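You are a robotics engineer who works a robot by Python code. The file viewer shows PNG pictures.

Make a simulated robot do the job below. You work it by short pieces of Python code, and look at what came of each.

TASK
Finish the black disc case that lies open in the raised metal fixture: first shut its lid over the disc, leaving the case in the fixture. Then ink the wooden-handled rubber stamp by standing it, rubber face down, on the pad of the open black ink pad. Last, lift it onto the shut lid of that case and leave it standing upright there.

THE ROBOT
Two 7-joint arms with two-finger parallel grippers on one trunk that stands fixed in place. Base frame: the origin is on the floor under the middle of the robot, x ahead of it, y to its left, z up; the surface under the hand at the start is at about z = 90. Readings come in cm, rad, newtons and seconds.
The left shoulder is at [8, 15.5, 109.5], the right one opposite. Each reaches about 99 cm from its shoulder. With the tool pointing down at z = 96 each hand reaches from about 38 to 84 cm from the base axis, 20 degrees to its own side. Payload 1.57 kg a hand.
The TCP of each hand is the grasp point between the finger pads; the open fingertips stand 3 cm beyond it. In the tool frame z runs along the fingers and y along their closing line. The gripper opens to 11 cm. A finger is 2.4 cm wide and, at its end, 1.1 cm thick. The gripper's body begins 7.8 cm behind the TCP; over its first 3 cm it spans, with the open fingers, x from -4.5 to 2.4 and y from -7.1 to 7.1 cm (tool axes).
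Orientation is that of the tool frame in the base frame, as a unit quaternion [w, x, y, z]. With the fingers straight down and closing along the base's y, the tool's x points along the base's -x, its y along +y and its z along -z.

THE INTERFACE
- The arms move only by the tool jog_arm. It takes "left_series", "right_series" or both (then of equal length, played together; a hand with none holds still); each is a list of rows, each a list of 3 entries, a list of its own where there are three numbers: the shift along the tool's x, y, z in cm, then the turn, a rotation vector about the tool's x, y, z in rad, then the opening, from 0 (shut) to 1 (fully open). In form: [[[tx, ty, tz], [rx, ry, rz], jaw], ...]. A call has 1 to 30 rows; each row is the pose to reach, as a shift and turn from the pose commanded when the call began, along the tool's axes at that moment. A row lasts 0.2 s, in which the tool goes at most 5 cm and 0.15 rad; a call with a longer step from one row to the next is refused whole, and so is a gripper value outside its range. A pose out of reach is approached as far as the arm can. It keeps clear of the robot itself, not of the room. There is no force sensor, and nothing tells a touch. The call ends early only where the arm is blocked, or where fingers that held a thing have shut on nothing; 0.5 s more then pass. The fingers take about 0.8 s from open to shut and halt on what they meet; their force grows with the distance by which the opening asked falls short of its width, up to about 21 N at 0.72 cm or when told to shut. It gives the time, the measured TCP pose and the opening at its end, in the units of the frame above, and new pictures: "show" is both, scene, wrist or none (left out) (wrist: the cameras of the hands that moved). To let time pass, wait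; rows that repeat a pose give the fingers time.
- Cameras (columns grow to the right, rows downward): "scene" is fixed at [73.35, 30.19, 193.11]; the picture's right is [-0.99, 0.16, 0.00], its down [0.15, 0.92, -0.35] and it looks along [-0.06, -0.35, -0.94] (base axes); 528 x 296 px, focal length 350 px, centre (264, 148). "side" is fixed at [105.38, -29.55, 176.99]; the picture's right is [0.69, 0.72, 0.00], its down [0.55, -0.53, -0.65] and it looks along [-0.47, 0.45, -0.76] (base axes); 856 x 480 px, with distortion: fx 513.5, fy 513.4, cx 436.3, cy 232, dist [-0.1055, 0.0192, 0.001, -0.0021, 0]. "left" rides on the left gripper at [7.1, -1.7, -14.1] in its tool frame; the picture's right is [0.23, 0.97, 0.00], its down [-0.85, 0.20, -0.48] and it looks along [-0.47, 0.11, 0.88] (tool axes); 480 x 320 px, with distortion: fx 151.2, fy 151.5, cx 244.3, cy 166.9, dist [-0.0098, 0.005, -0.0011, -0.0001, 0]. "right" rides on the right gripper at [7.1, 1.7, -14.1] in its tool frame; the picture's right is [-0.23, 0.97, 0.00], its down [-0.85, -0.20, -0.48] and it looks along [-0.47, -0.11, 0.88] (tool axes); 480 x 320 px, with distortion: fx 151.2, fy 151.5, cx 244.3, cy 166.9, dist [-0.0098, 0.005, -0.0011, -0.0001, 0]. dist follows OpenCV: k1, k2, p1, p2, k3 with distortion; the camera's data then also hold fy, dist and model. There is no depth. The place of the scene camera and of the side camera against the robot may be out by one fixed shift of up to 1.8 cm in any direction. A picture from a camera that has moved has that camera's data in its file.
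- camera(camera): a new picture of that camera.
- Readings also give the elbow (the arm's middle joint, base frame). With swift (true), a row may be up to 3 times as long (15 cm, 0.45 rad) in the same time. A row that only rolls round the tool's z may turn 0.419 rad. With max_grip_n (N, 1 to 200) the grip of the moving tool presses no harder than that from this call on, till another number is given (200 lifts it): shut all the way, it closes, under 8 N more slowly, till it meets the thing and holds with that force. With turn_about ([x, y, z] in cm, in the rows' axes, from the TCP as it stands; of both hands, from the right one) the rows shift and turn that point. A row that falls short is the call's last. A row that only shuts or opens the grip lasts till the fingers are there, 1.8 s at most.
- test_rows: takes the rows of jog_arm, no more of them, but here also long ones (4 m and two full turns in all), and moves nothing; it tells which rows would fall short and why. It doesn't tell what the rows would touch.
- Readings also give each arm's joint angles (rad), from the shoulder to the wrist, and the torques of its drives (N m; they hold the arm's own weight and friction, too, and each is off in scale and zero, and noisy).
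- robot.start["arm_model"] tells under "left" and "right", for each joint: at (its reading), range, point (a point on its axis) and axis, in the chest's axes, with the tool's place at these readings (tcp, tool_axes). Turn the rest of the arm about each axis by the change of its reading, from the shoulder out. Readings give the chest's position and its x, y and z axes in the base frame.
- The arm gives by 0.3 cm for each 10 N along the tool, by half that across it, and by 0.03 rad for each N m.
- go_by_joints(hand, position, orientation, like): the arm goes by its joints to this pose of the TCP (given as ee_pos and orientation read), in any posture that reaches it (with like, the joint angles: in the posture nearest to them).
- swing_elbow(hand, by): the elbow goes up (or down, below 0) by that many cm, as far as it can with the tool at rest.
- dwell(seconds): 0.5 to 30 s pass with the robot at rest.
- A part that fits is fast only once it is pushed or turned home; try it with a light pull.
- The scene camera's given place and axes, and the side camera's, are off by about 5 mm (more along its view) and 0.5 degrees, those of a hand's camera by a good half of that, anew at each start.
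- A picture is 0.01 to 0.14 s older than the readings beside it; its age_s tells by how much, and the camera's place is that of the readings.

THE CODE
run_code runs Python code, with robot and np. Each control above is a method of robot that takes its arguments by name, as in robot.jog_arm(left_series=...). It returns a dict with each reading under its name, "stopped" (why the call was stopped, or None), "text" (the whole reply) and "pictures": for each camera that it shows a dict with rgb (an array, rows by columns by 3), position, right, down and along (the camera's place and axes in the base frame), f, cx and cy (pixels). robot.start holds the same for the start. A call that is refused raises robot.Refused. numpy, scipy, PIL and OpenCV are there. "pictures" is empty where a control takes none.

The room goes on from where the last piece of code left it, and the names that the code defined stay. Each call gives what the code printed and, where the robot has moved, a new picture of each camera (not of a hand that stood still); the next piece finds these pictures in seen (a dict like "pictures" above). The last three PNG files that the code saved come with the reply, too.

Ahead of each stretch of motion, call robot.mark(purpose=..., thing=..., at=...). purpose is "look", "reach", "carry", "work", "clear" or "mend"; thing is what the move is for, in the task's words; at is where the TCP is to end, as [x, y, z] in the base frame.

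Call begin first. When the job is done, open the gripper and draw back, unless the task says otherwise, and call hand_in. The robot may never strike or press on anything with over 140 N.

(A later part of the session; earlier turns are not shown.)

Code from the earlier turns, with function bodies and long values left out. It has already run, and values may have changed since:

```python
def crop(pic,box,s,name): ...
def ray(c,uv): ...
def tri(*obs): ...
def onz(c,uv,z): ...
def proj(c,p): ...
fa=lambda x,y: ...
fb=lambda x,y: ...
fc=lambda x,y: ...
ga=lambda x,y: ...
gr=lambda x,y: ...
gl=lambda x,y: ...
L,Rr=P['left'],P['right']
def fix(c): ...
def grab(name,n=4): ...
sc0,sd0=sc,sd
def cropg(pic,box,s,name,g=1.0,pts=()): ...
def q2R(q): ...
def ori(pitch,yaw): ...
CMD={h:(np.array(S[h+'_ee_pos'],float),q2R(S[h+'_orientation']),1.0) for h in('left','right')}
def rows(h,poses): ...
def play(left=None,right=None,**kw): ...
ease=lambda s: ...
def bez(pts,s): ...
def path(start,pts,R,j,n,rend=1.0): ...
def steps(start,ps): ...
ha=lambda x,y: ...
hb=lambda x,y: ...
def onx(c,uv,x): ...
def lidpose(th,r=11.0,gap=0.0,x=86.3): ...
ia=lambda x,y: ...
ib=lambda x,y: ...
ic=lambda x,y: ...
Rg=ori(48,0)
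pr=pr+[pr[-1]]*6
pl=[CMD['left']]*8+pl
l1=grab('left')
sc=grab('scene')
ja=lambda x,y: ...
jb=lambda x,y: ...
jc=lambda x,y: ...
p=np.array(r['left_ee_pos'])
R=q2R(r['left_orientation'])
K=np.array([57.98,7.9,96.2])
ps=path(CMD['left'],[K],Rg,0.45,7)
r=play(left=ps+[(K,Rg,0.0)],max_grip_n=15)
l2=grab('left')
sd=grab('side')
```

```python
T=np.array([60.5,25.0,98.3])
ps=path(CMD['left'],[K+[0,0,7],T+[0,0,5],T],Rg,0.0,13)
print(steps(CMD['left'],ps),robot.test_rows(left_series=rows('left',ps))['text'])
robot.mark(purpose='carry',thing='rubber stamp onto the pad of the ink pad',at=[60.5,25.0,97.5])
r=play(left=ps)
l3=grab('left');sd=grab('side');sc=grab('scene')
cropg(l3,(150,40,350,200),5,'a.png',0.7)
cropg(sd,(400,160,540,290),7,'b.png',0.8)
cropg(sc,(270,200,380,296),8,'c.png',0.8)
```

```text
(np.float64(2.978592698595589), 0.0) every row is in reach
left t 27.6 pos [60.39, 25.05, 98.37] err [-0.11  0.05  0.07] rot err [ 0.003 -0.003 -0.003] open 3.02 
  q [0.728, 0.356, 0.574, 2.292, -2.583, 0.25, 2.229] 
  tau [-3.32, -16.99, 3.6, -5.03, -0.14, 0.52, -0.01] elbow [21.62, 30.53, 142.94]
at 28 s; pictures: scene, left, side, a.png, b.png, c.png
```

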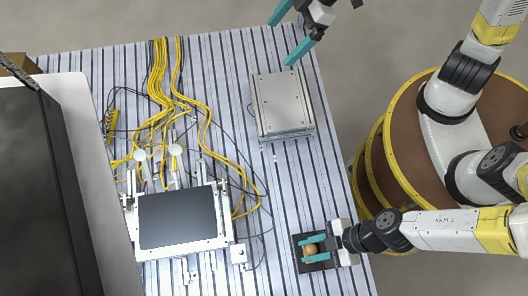

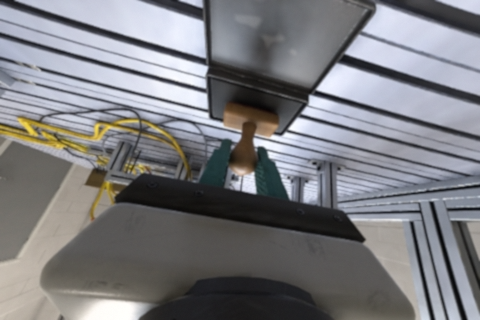

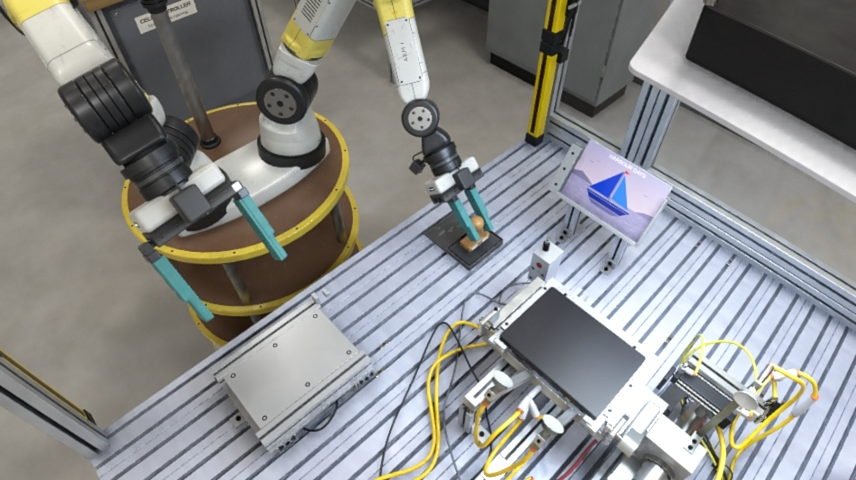

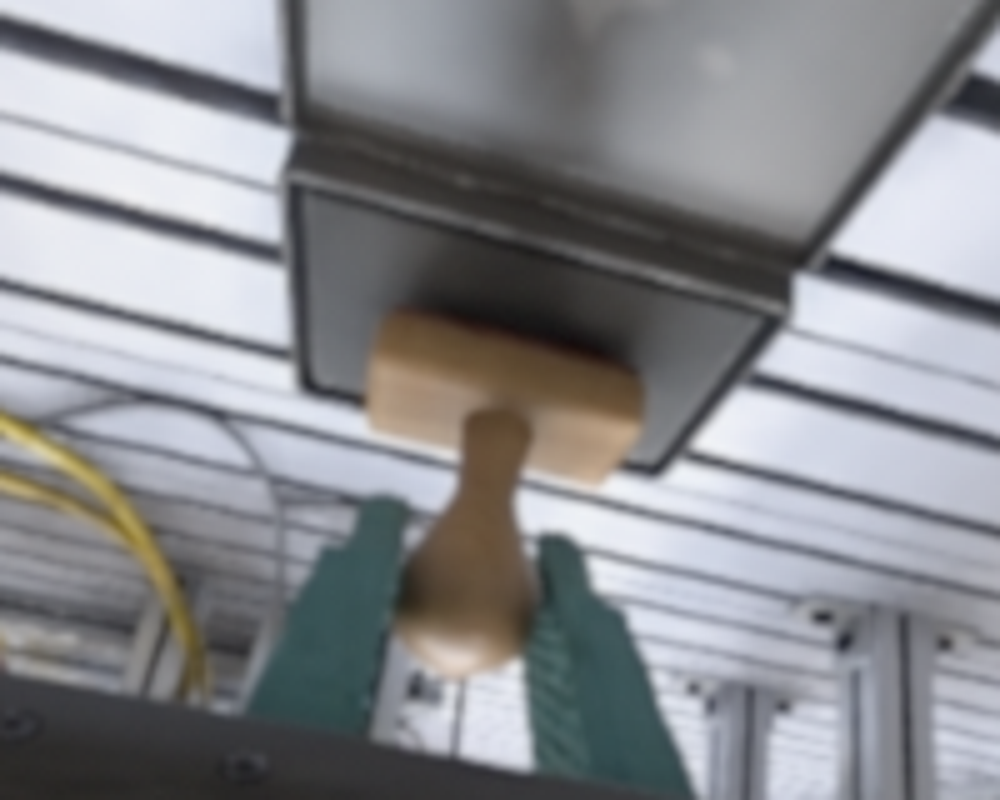

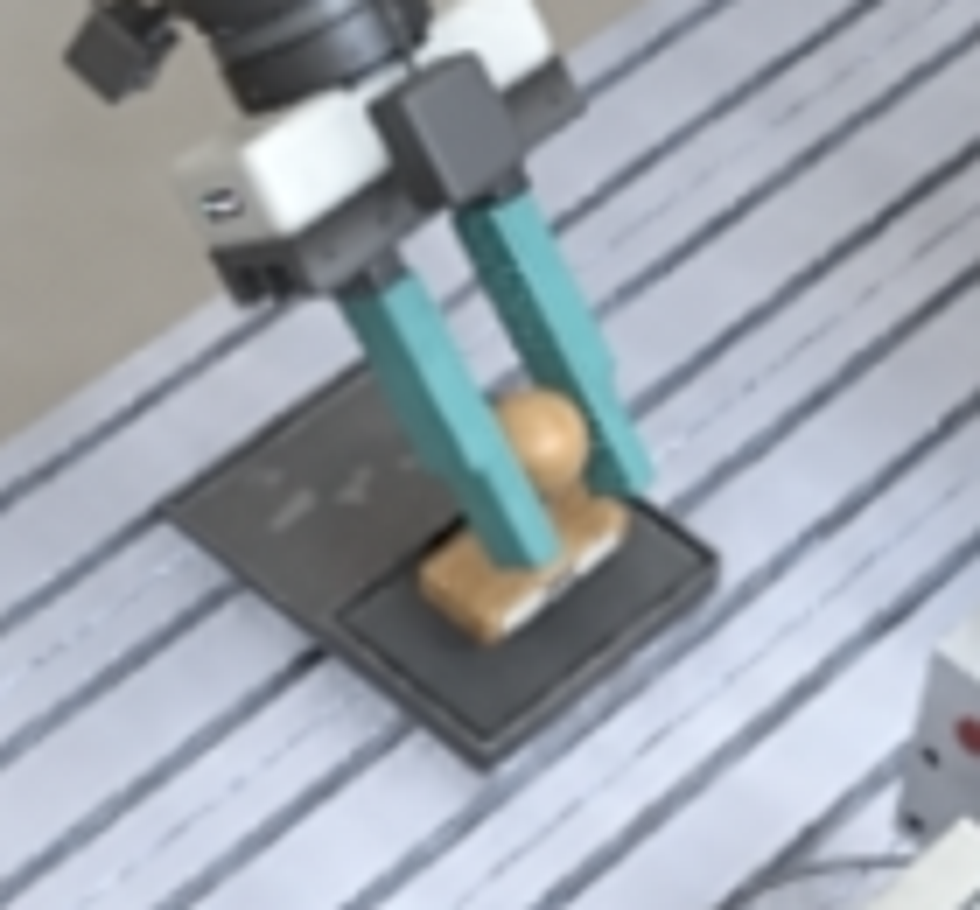

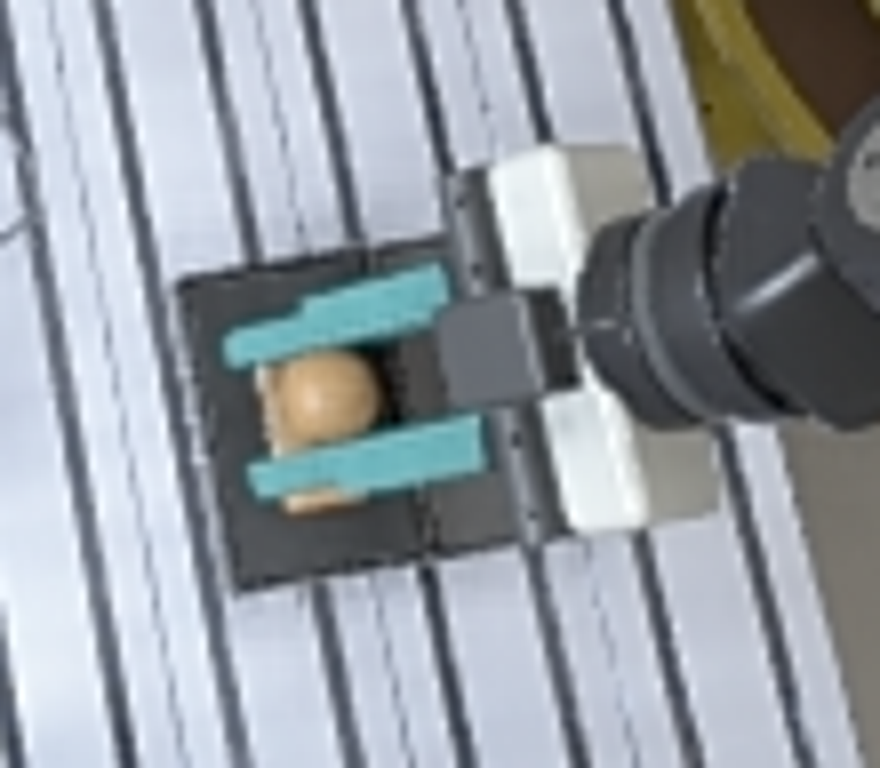

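```python
T=np.array([60.5,25.0,97.35])
robot.mark(purpose='work',thing='rubber stamp on the pad of the ink pad',at=T.tolist())
r=play(left=path(CMD['left'],[T],Rg,0.0,5))
l4=grab('left');sd=grab('side')
cropg(l4,(150,40,350,200),5,'a.png',0.7)
cropg(sd,(400,160,540,290),7,'b.png',0.8)
```

```text
left t 28.7 pos [60.61, 24.83, 97.65] err [ 0.11 -0.17  0.3 ] rot err [ 0.002 -0.003 -0.007] open 3.02 
  q [0.784, 0.391, 0.641, 2.295, -2.548, 0.286, 2.175] 
  tau [-2.18, -15.13, 2.81, -3.04, -0.07, 0.25, -0.14] elbow [22.47, 31.73, 142.48]
at 29 s; pictures: scene, left, side, a.png, b.png
```

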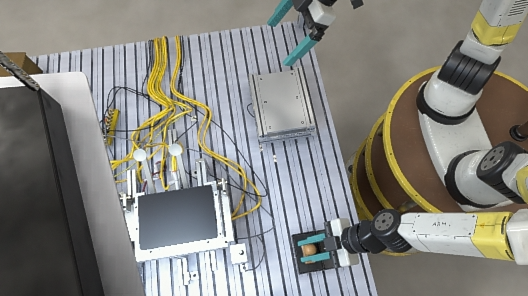

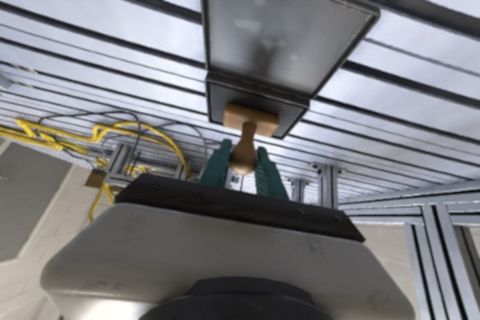

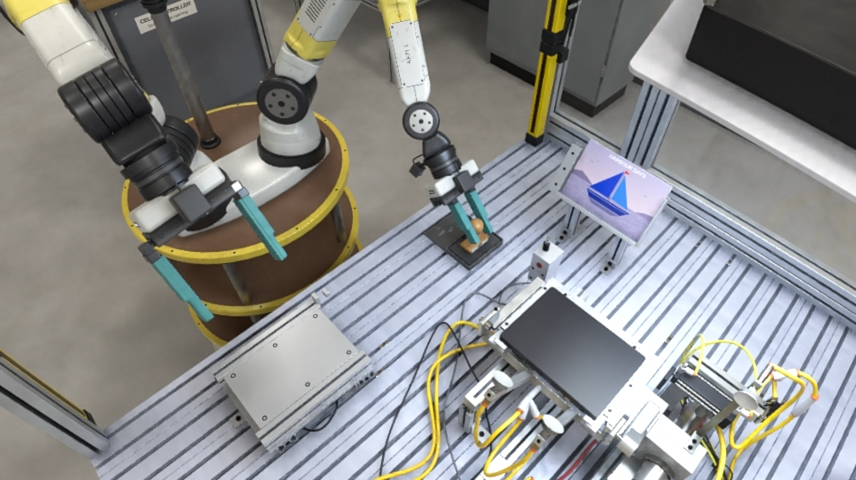

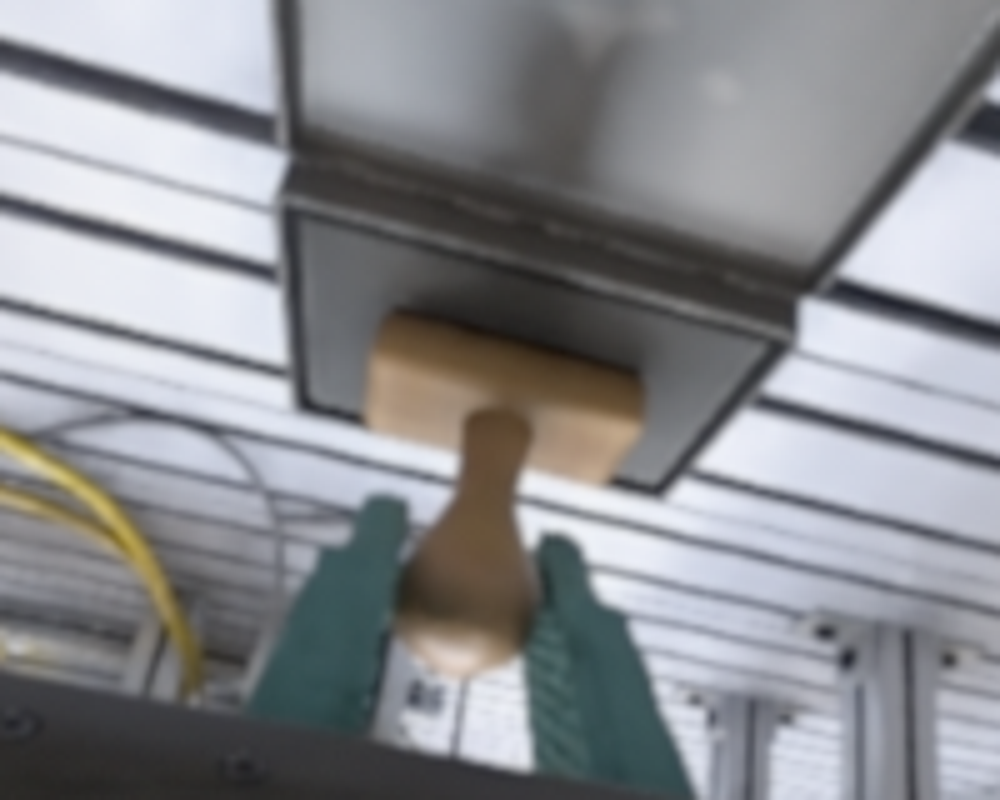

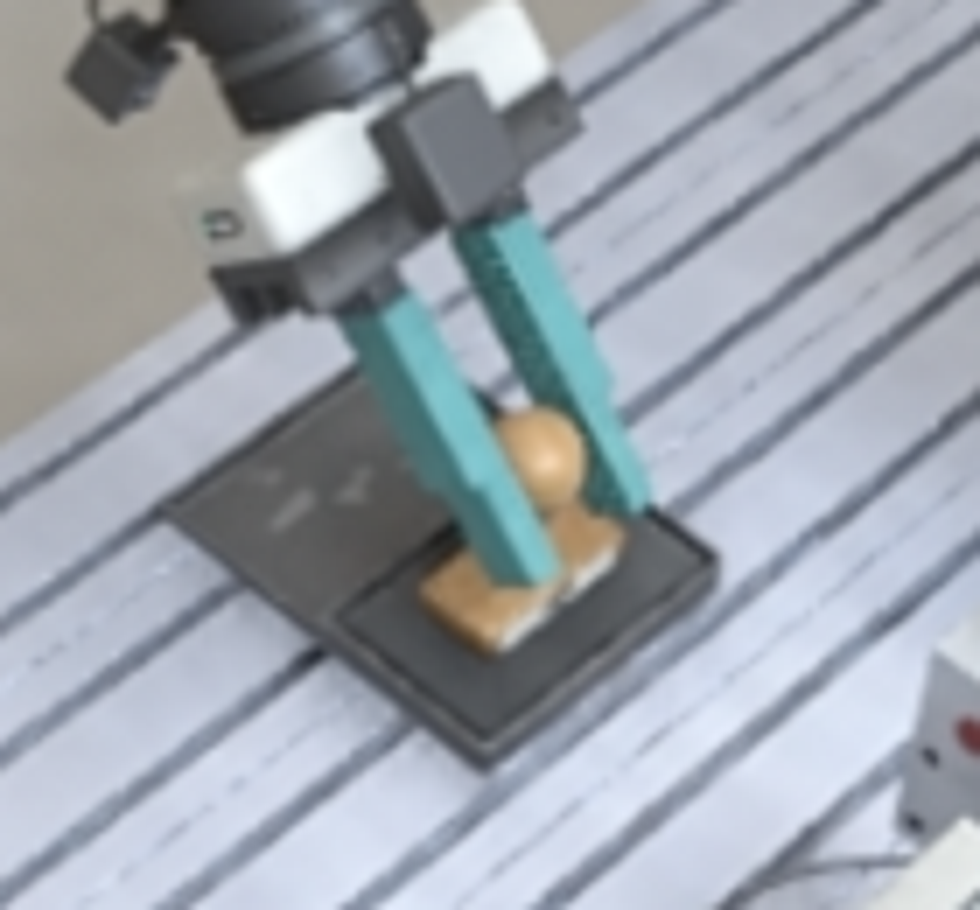

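```python
T2=T+[0,0,-0.2]
robot.mark(purpose='work',thing='rubber stamp on the pad of the ink pad',at=T2.tolist())
r=play(left=path(CMD['left'],[T2],Rg,0.0,2))
l5=grab('left')
cropg(l5,(150,40,350,200),5,'a.png',0.7)
```

```text
left t 29.3 pos [60.61, 24.86, 97.64] err [ 0.11 -0.14  0.49] rot err [ 0.002 -0.008 -0.005] open 3.02 
  q [0.785, 0.394, 0.644, 2.295, -2.55, 0.29, 2.175] 
  tau [-0.98, -12.77, 1.63, -1.72, 0.26, -0.1, -0.08] elbow [22.09, 32.1, 142.15]
at 29 s; pictures: scene, side, a.png
```

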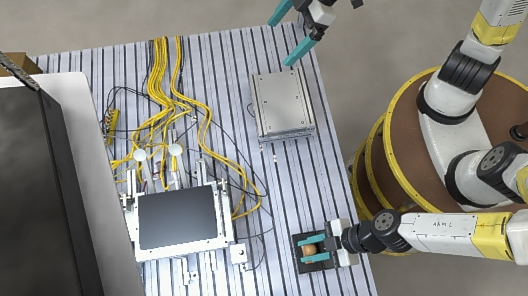

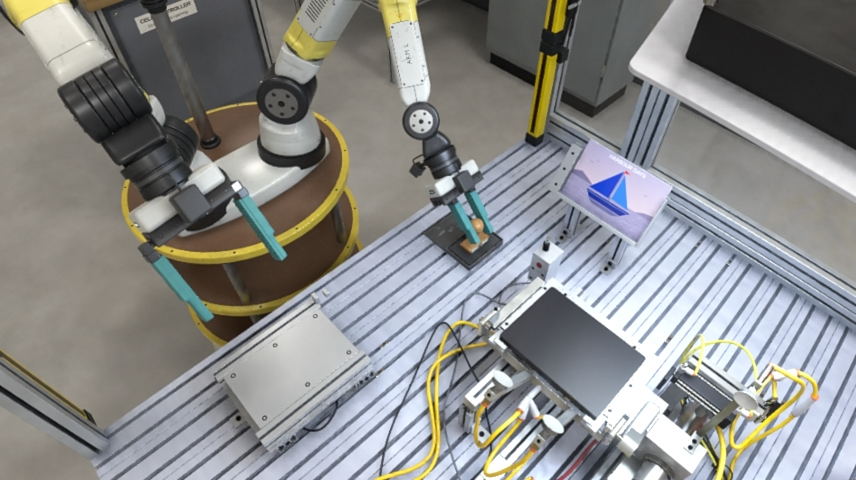

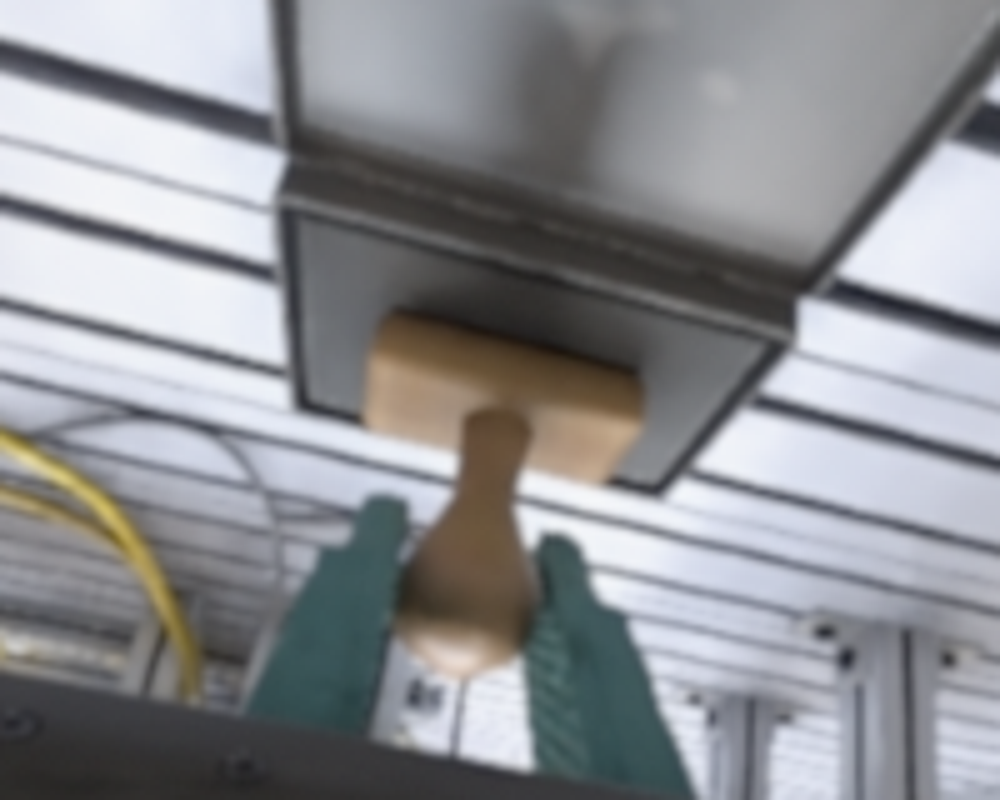

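```python
T3=np.array([60.55,24.95,97.5])
robot.mark(purpose='work',thing='rubber stamp standing on the pad of the ink pad',at=T3.tolist())
r=play(left=[(T3,Rg,0.0),(T3,Rg,0.39)])
r=robot.dwell(seconds=1.0)
l6=grab('left');sd=grab('side')
cropg(l6,(150,40,350,200),5,'a.png',0.7)
cropg(sd,(400,160,540,290),7,'b.png',0.8)
G=np.array([92,12.1,113.4])
st=(T3,Rg,0.0)
carry=path(st,[T3+[0,0,16],[62,20,126],[88,11,126],G+[0,0,5],G],Rg,0.0,24)
print(steps(st,carry),np.round([p for p,_,_ in carry],1))
print(robot.test_rows(left_series=rows('left',carry))['text'])
```

```text
left t 30.3 pos [60.52, 24.92, 97.57] err [-0.03 -0.03  0.07] rot err [-0.    -0.005 -0.006] open 4.34 
  q [0.782, 0.393, 0.639, 2.295, -2.543, 0.288, 2.169] 
  tau [-2.81, -17.79, 4.27, -4.75, -0.14, 0.44, -0.08] elbow [22.48, 31.87, 142.18]
(np.float64(3.7930999644887575), 0.0) [[ 60.6  24.9  97.9]
 [ 60.6  24.9  99.1]
 [ 60.6  24.9 100.9]
 [ 60.7  24.7 103.2]
 [ 61.   24.4 105.9]
 [ 61.6  23.8 108.8]
 [ 62.6  23.  111.8]
 [ 64.1  22.  114.6]
 [ 66.3  20.8 117.1]
 [ 68.9  19.5 119.2]
 [ 72.1  18.  120.7]
 [ 75.5  16.6 121.6]
 [ 78.9  15.4 121.9]
 [ 82.2  14.3 121.6]
 [ 85.1  13.4 121. ]
 [ 87.5  12.8 120. ]
 [ 89.3  12.4 118.8]
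 [ 90.5  12.2 117.6]
 [ 91.3  12.1 116.4]
 [ 91.7  12.1 115.4]
 [ 91.9  12.1 114.5]
 [ 92.   12.1 113.9]
 [ 92.   12.1 113.5]
 [ 92.   12.1 113.4]]
every row is in reach
at 31 s; pictures: scene, left, side, a.png, b.png
```

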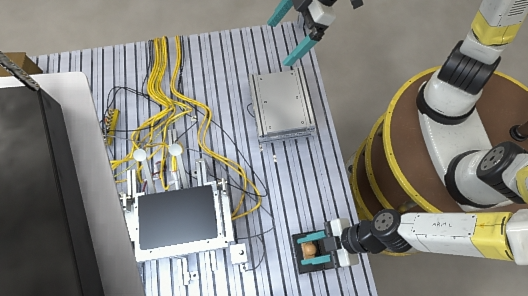

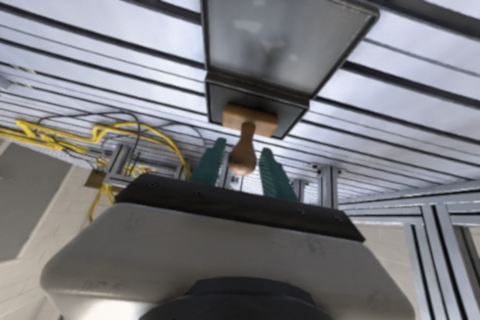

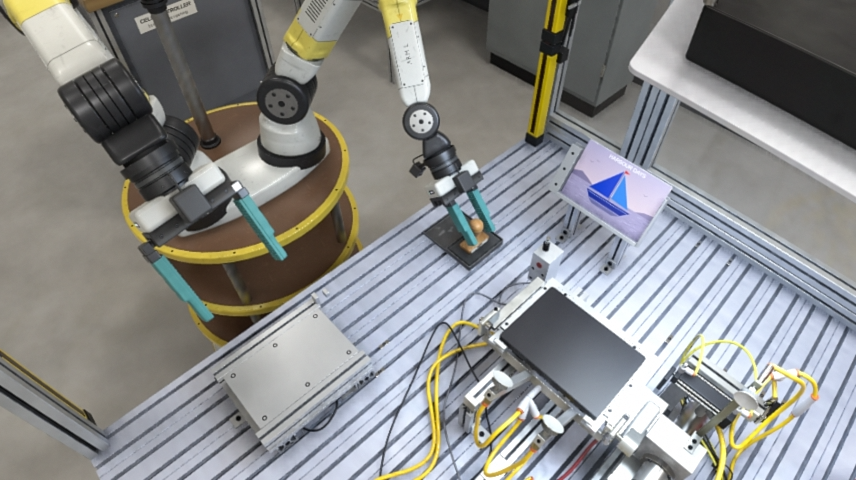

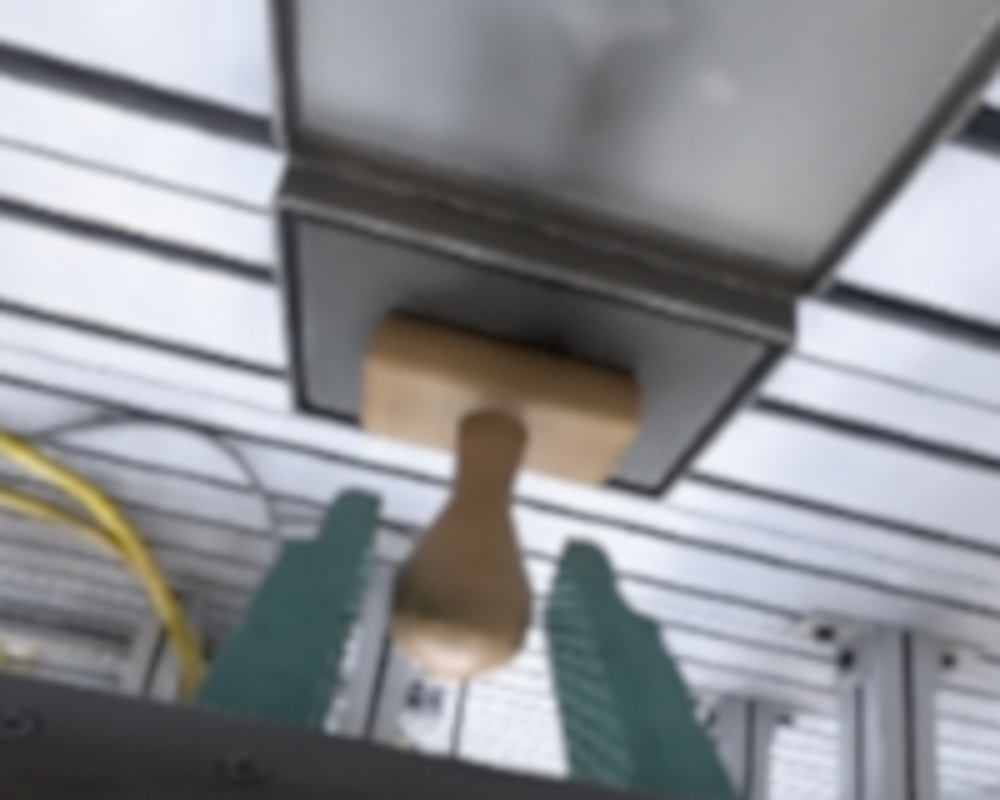

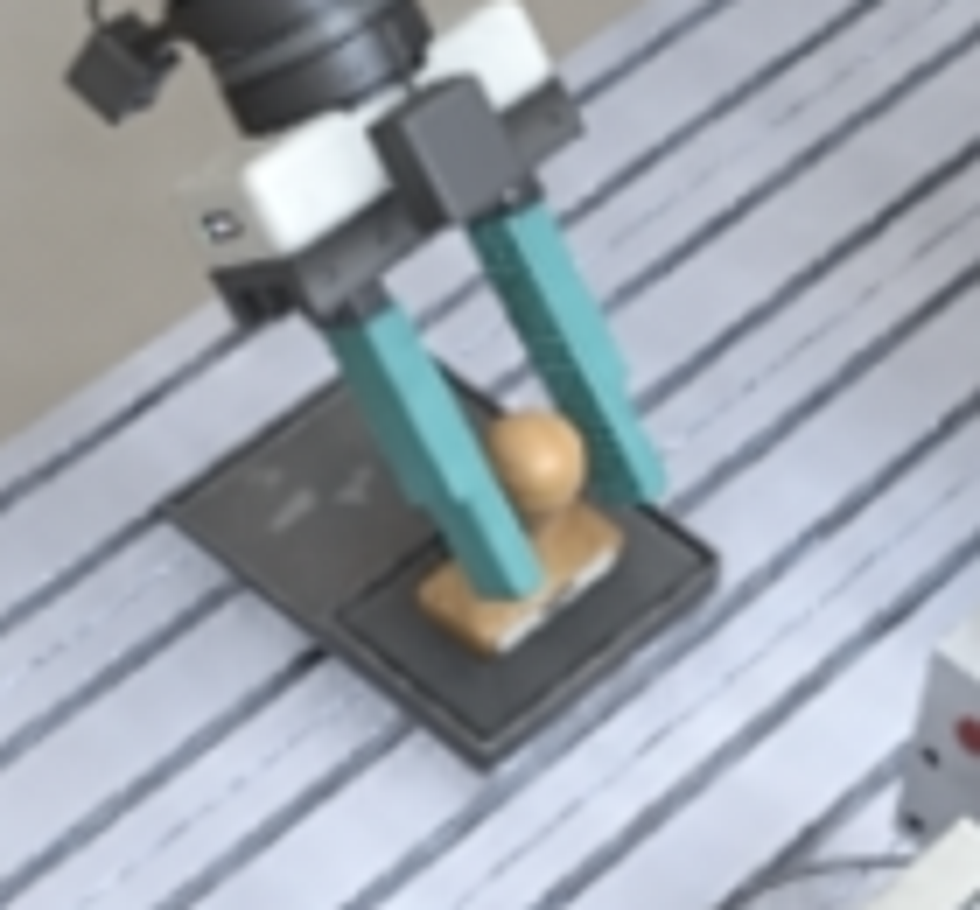

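```python
a=tri((Rr,(433,138)),(sd0,(550,187)));b=tri((Rr,(416,194)),(sd0,(636,245)));print(a,b)
assert min(a[0][1],b[0][1])>32
robot.mark(purpose='carry',thing='rubber stamp onto the shut lid of the disc case',at=[92,12.1,112.3])
r=play(left=[(T3,Rg,0.0)],max_grip_n=15)
assert 2.6<r['left_opening']<3.3
r=play(left=carry)
l7=grab('left');sd=grab('side');sc=grab('scene')
cropg(l7,(150,40,350,200),5,'a.png',0.7)
cropg(sd,(470,240,690,440),5,'b.png',0.8)
cropg(sc,(110,150,260,280),7,'c.png',0.8)
```

```text
(array([ 68.11,  37.86, 104.95]), [0.4, 0.4]) (array([ 88.71,  37.4 , 105.93]), [0.14, 0.14])
left t 33.0 pos [60.51, 24.97, 97.66] err [-0.04  0.02  0.16] rot err [ 0.005  0.001 -0.004] open 3.03 
  q [0.771, 0.389, 0.628, 2.29, -2.531, 0.278, 2.161] 
  tau [-2.72, -17.56, 4.31, -4.89, -0.22, 0.49, -0.07] elbow [22.42, 31.49, 142.27]
left t 39.0 pos [92.21, 11.99, 113.66] err [ 0.21 -0.11  0.26] rot err [-0.003 -0.002 -0.001] open 3.03 
  q [-0.457, 1.061, -1.091, 0.81, -2.196, -0.866, 2.819] 
  tau [-4.55, -28.73, -5.42, -6.28, 0.21, 0.8, -0.02] elbow [40.71, 5.94, 128.66]
at 39 s; pictures: scene, left, side, a.png, b.png, c.png
```

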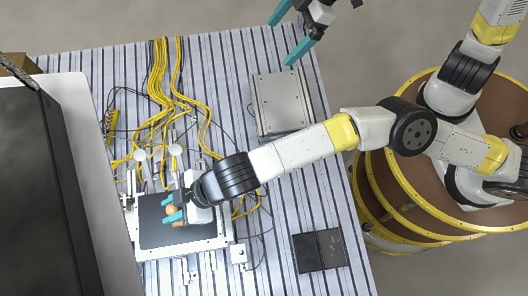

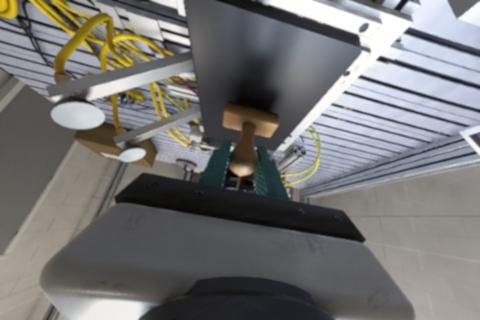

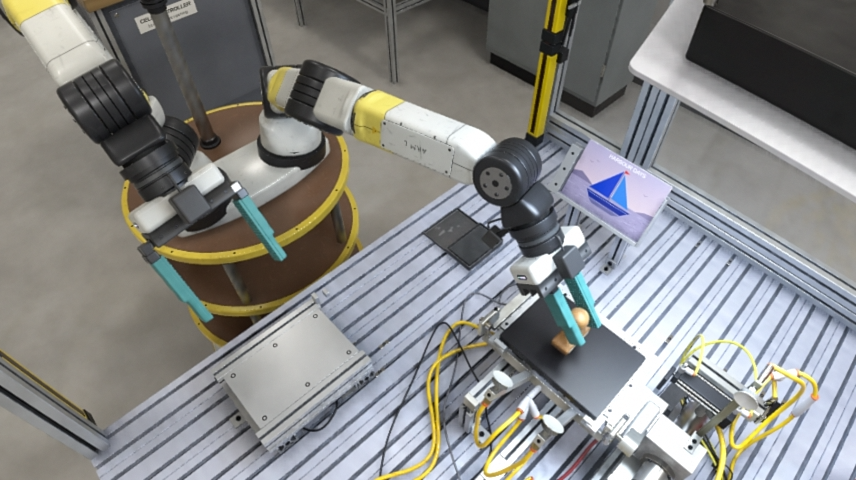

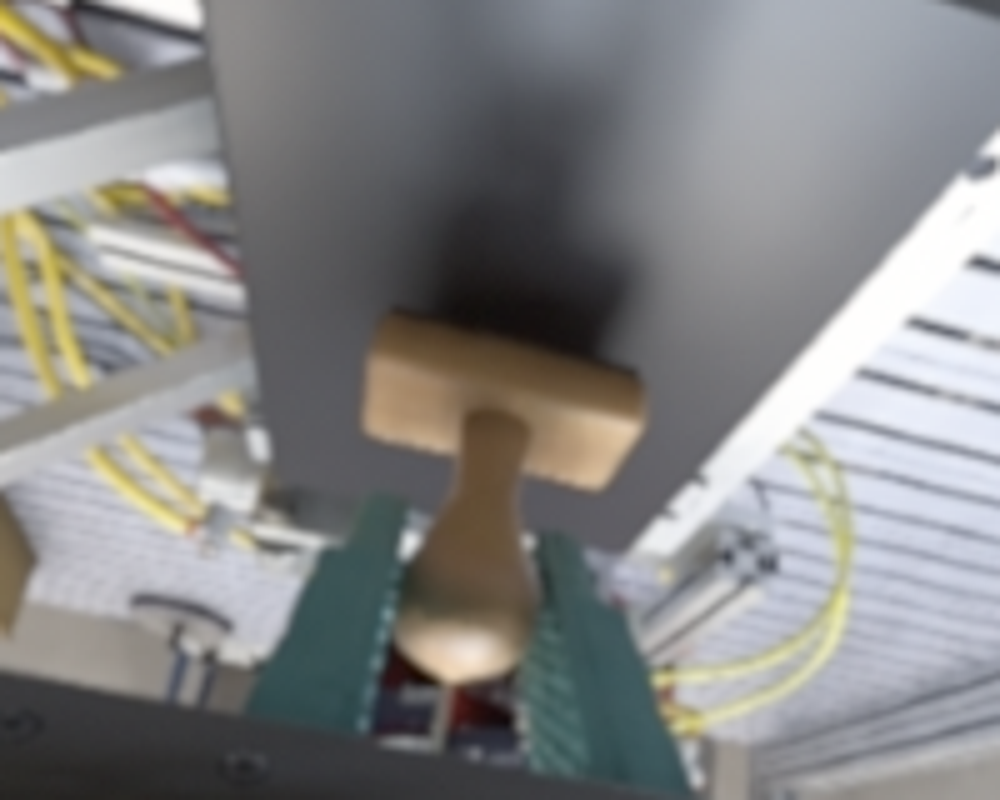

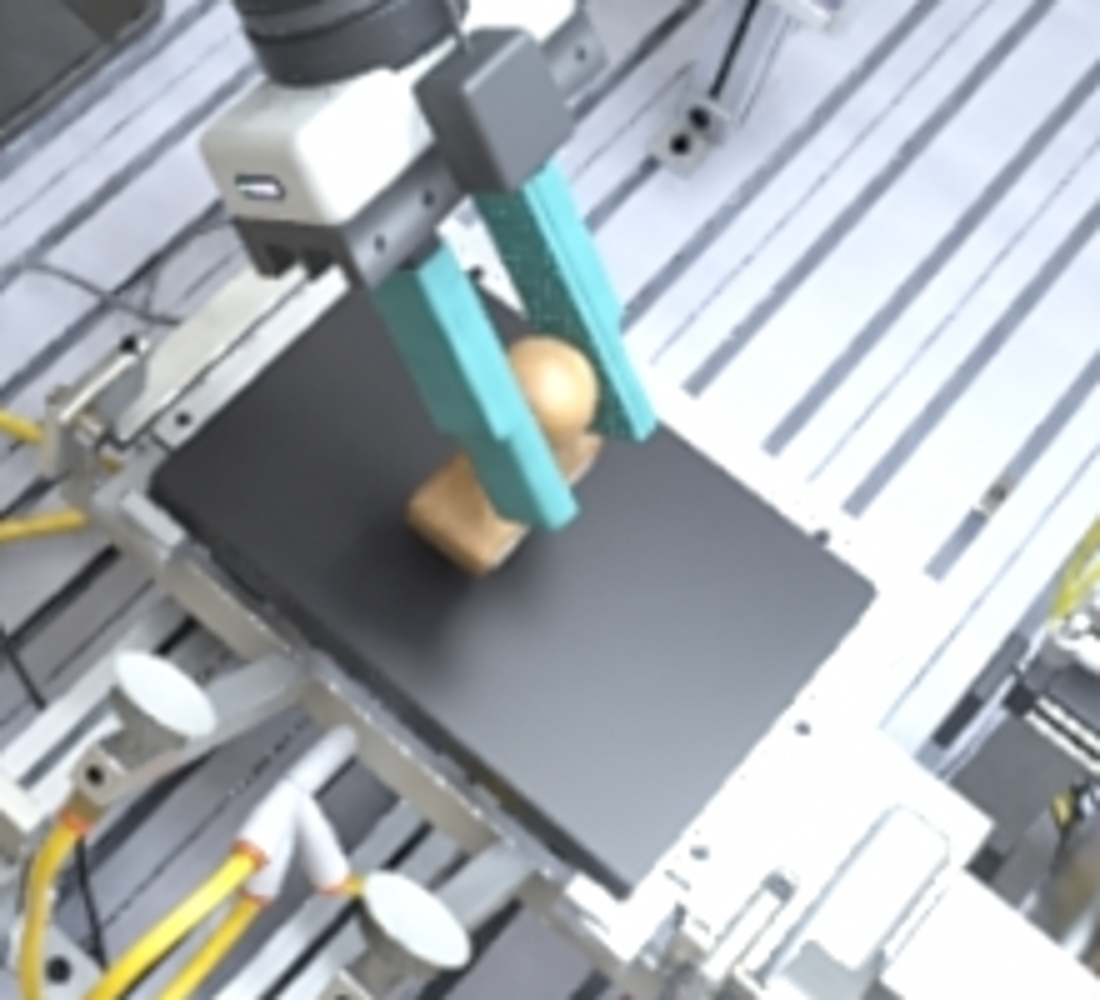

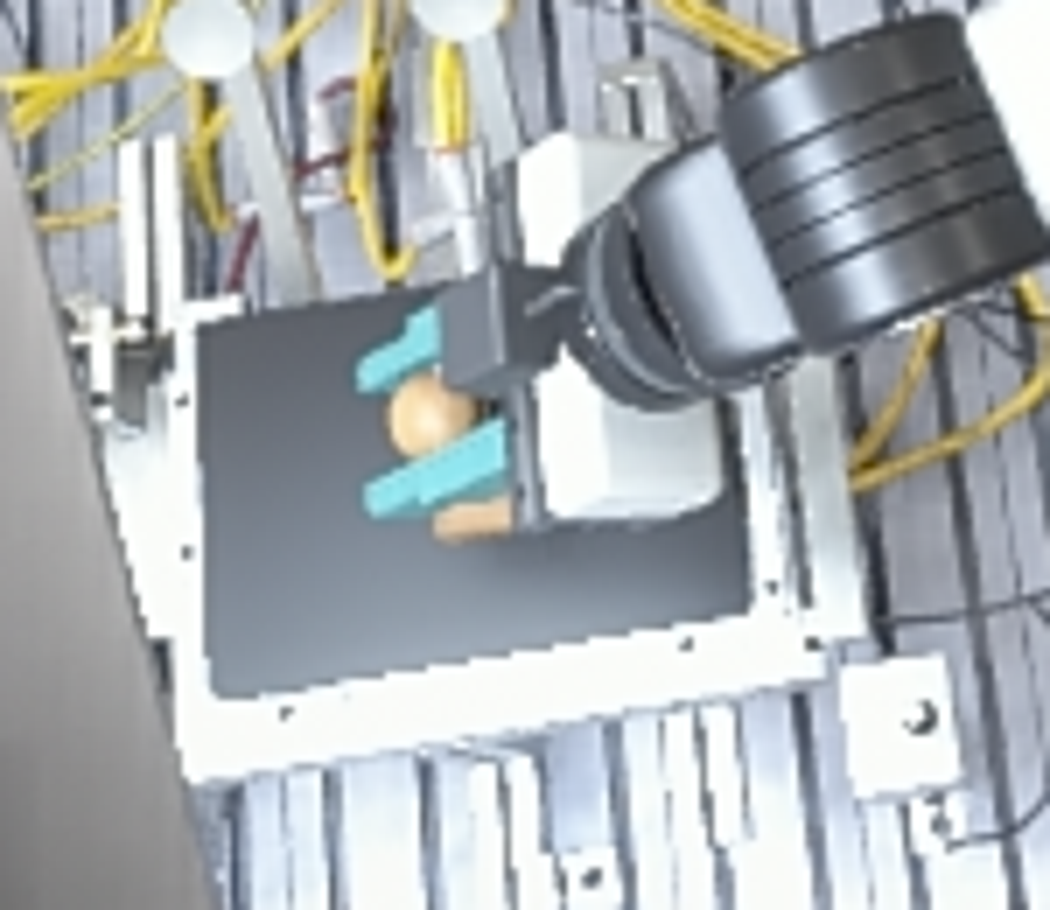

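```python
G2=np.array([92,12.1,112.0])
robot.mark(purpose='carry',thing='rubber stamp onto the shut lid of the disc case',at=G2.tolist())
r=play(left=path(CMD['left'],[G2],Rg,0.0,6))
l8=grab('left');sd=grab('side')
cropg(l8,(150,40,350,200),5,'a.png',0.7)
cropg(sd,(470,240,690,440),5,'b.png',0.8)
```

```text
left t 40.3 pos [92.04, 12.0, 112.29] err [ 0.04 -0.1   0.29] rot err [-0.003 -0.002 -0.001] open 3.03 
  q [-0.468, 1.065, -1.082, 0.852, -2.18, -0.831, 2.791] 
  tau [-5.85, -26.55, -4.32, -5.11, 0.37, 0.28, -0.04] elbow [40.92, 5.58, 128.97]
at 40 s; pictures: scene, left, side, a.png, b.png
```

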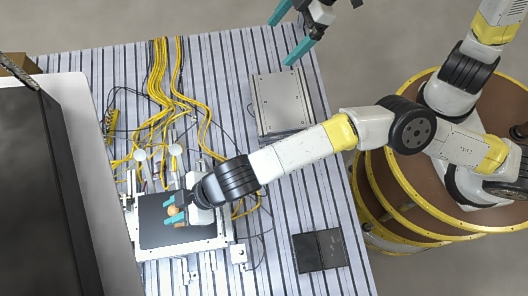

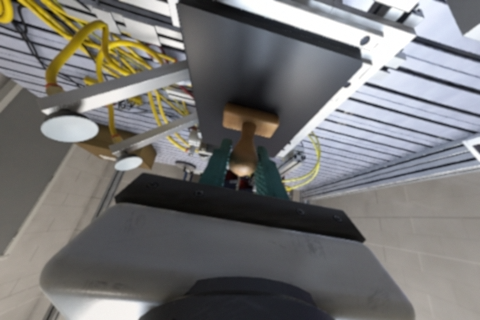

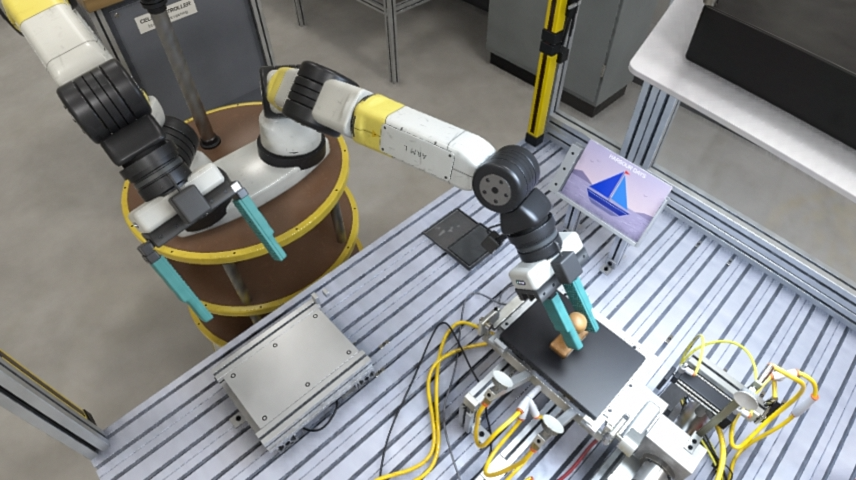

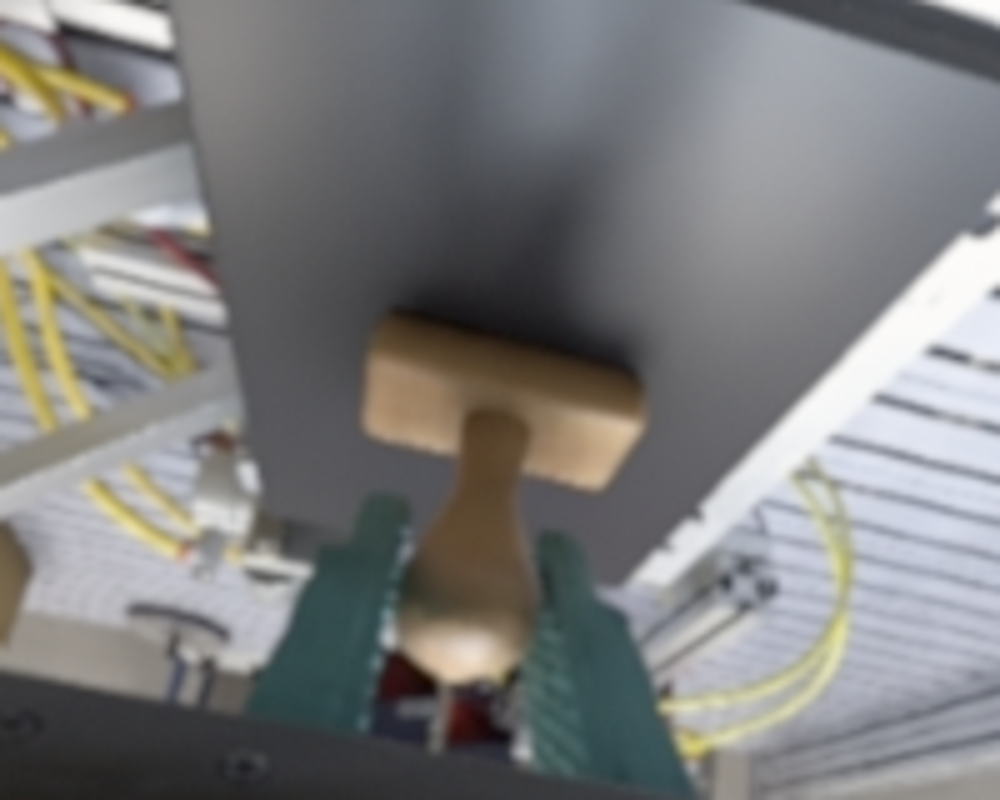

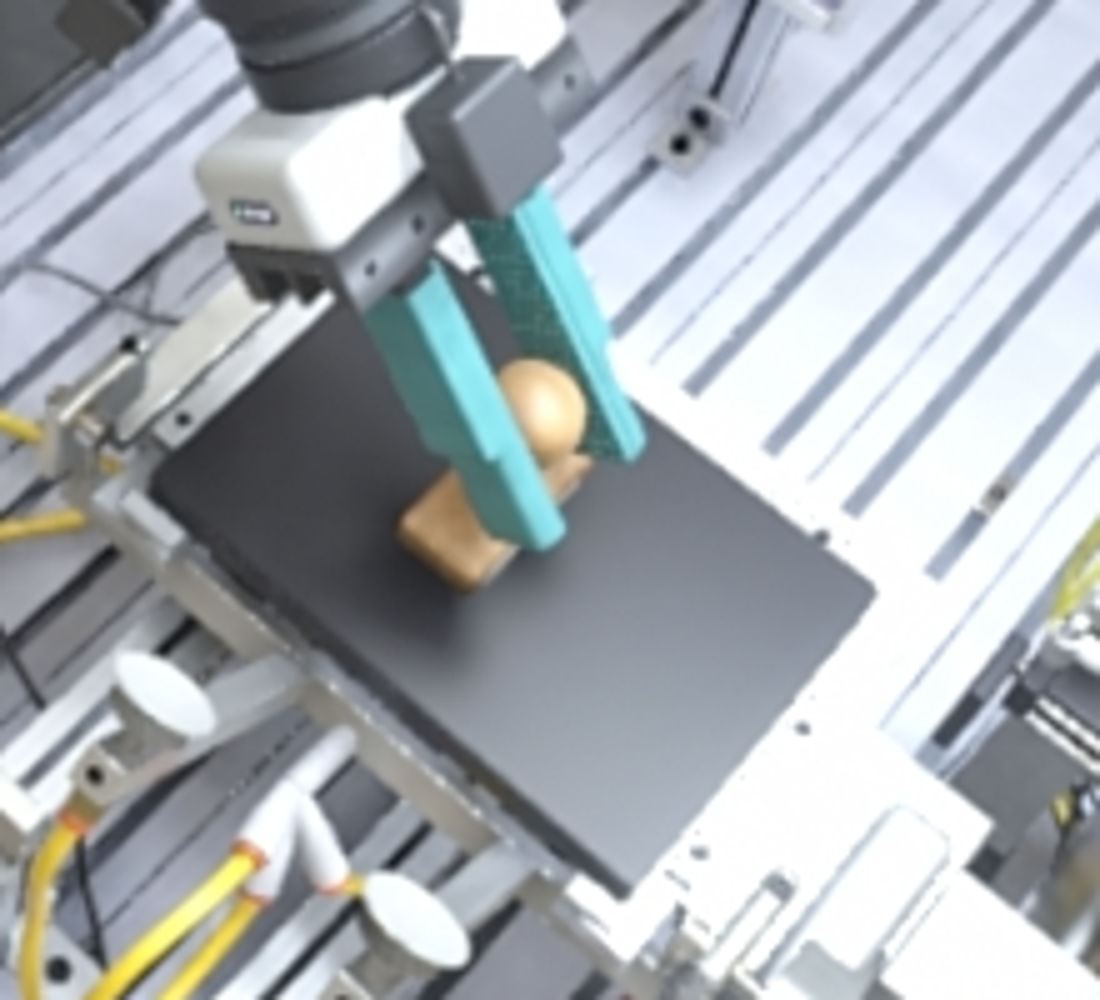

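```python
E=np.array([72,15,126.])
st=(G2,Rg,0.6)
ps=[st]+path(st,[G2-12*Rg[:,2],E],Rg,1.0,12)
t=robot.test_rows(left_series=rows('left',ps))['text'];print(t,steps(st,ps))
assert 'every row' in t
robot.mark(purpose='clear',thing='rubber stamp',at=E.tolist())
r=play(left=ps)
l9=grab('left');sd=grab('side');sc=grab('scene');r9=grab('right')
cropg(l9,(170,70,310,190),8,'a.png',0.6)
cropg(sd,(410,190,690,440),4,'b.png',0.8)
cropg(r9,(290,90,400,180),9,'c.png',0.7)
```

```text
every row is in reach (np.float64(3.066968341720294), 0.0)
left t 43.7 pos [72.03, 14.87, 126.12] err [ 0.03 -0.13  0.12] rot err [-0.002  0.001  0.001] open 10.93 
  q [-1.056, 0.597, -1.457, 1.531, -2.339, -0.813, 2.595] 
  tau [-2.64, -12.99, -4.47, -7.64, 0.33, 0.65, -0.03] elbow [22.24, 3.11, 144.05]
at 44 s; pictures: scene, left, side, a.png, b.png, c.png
```

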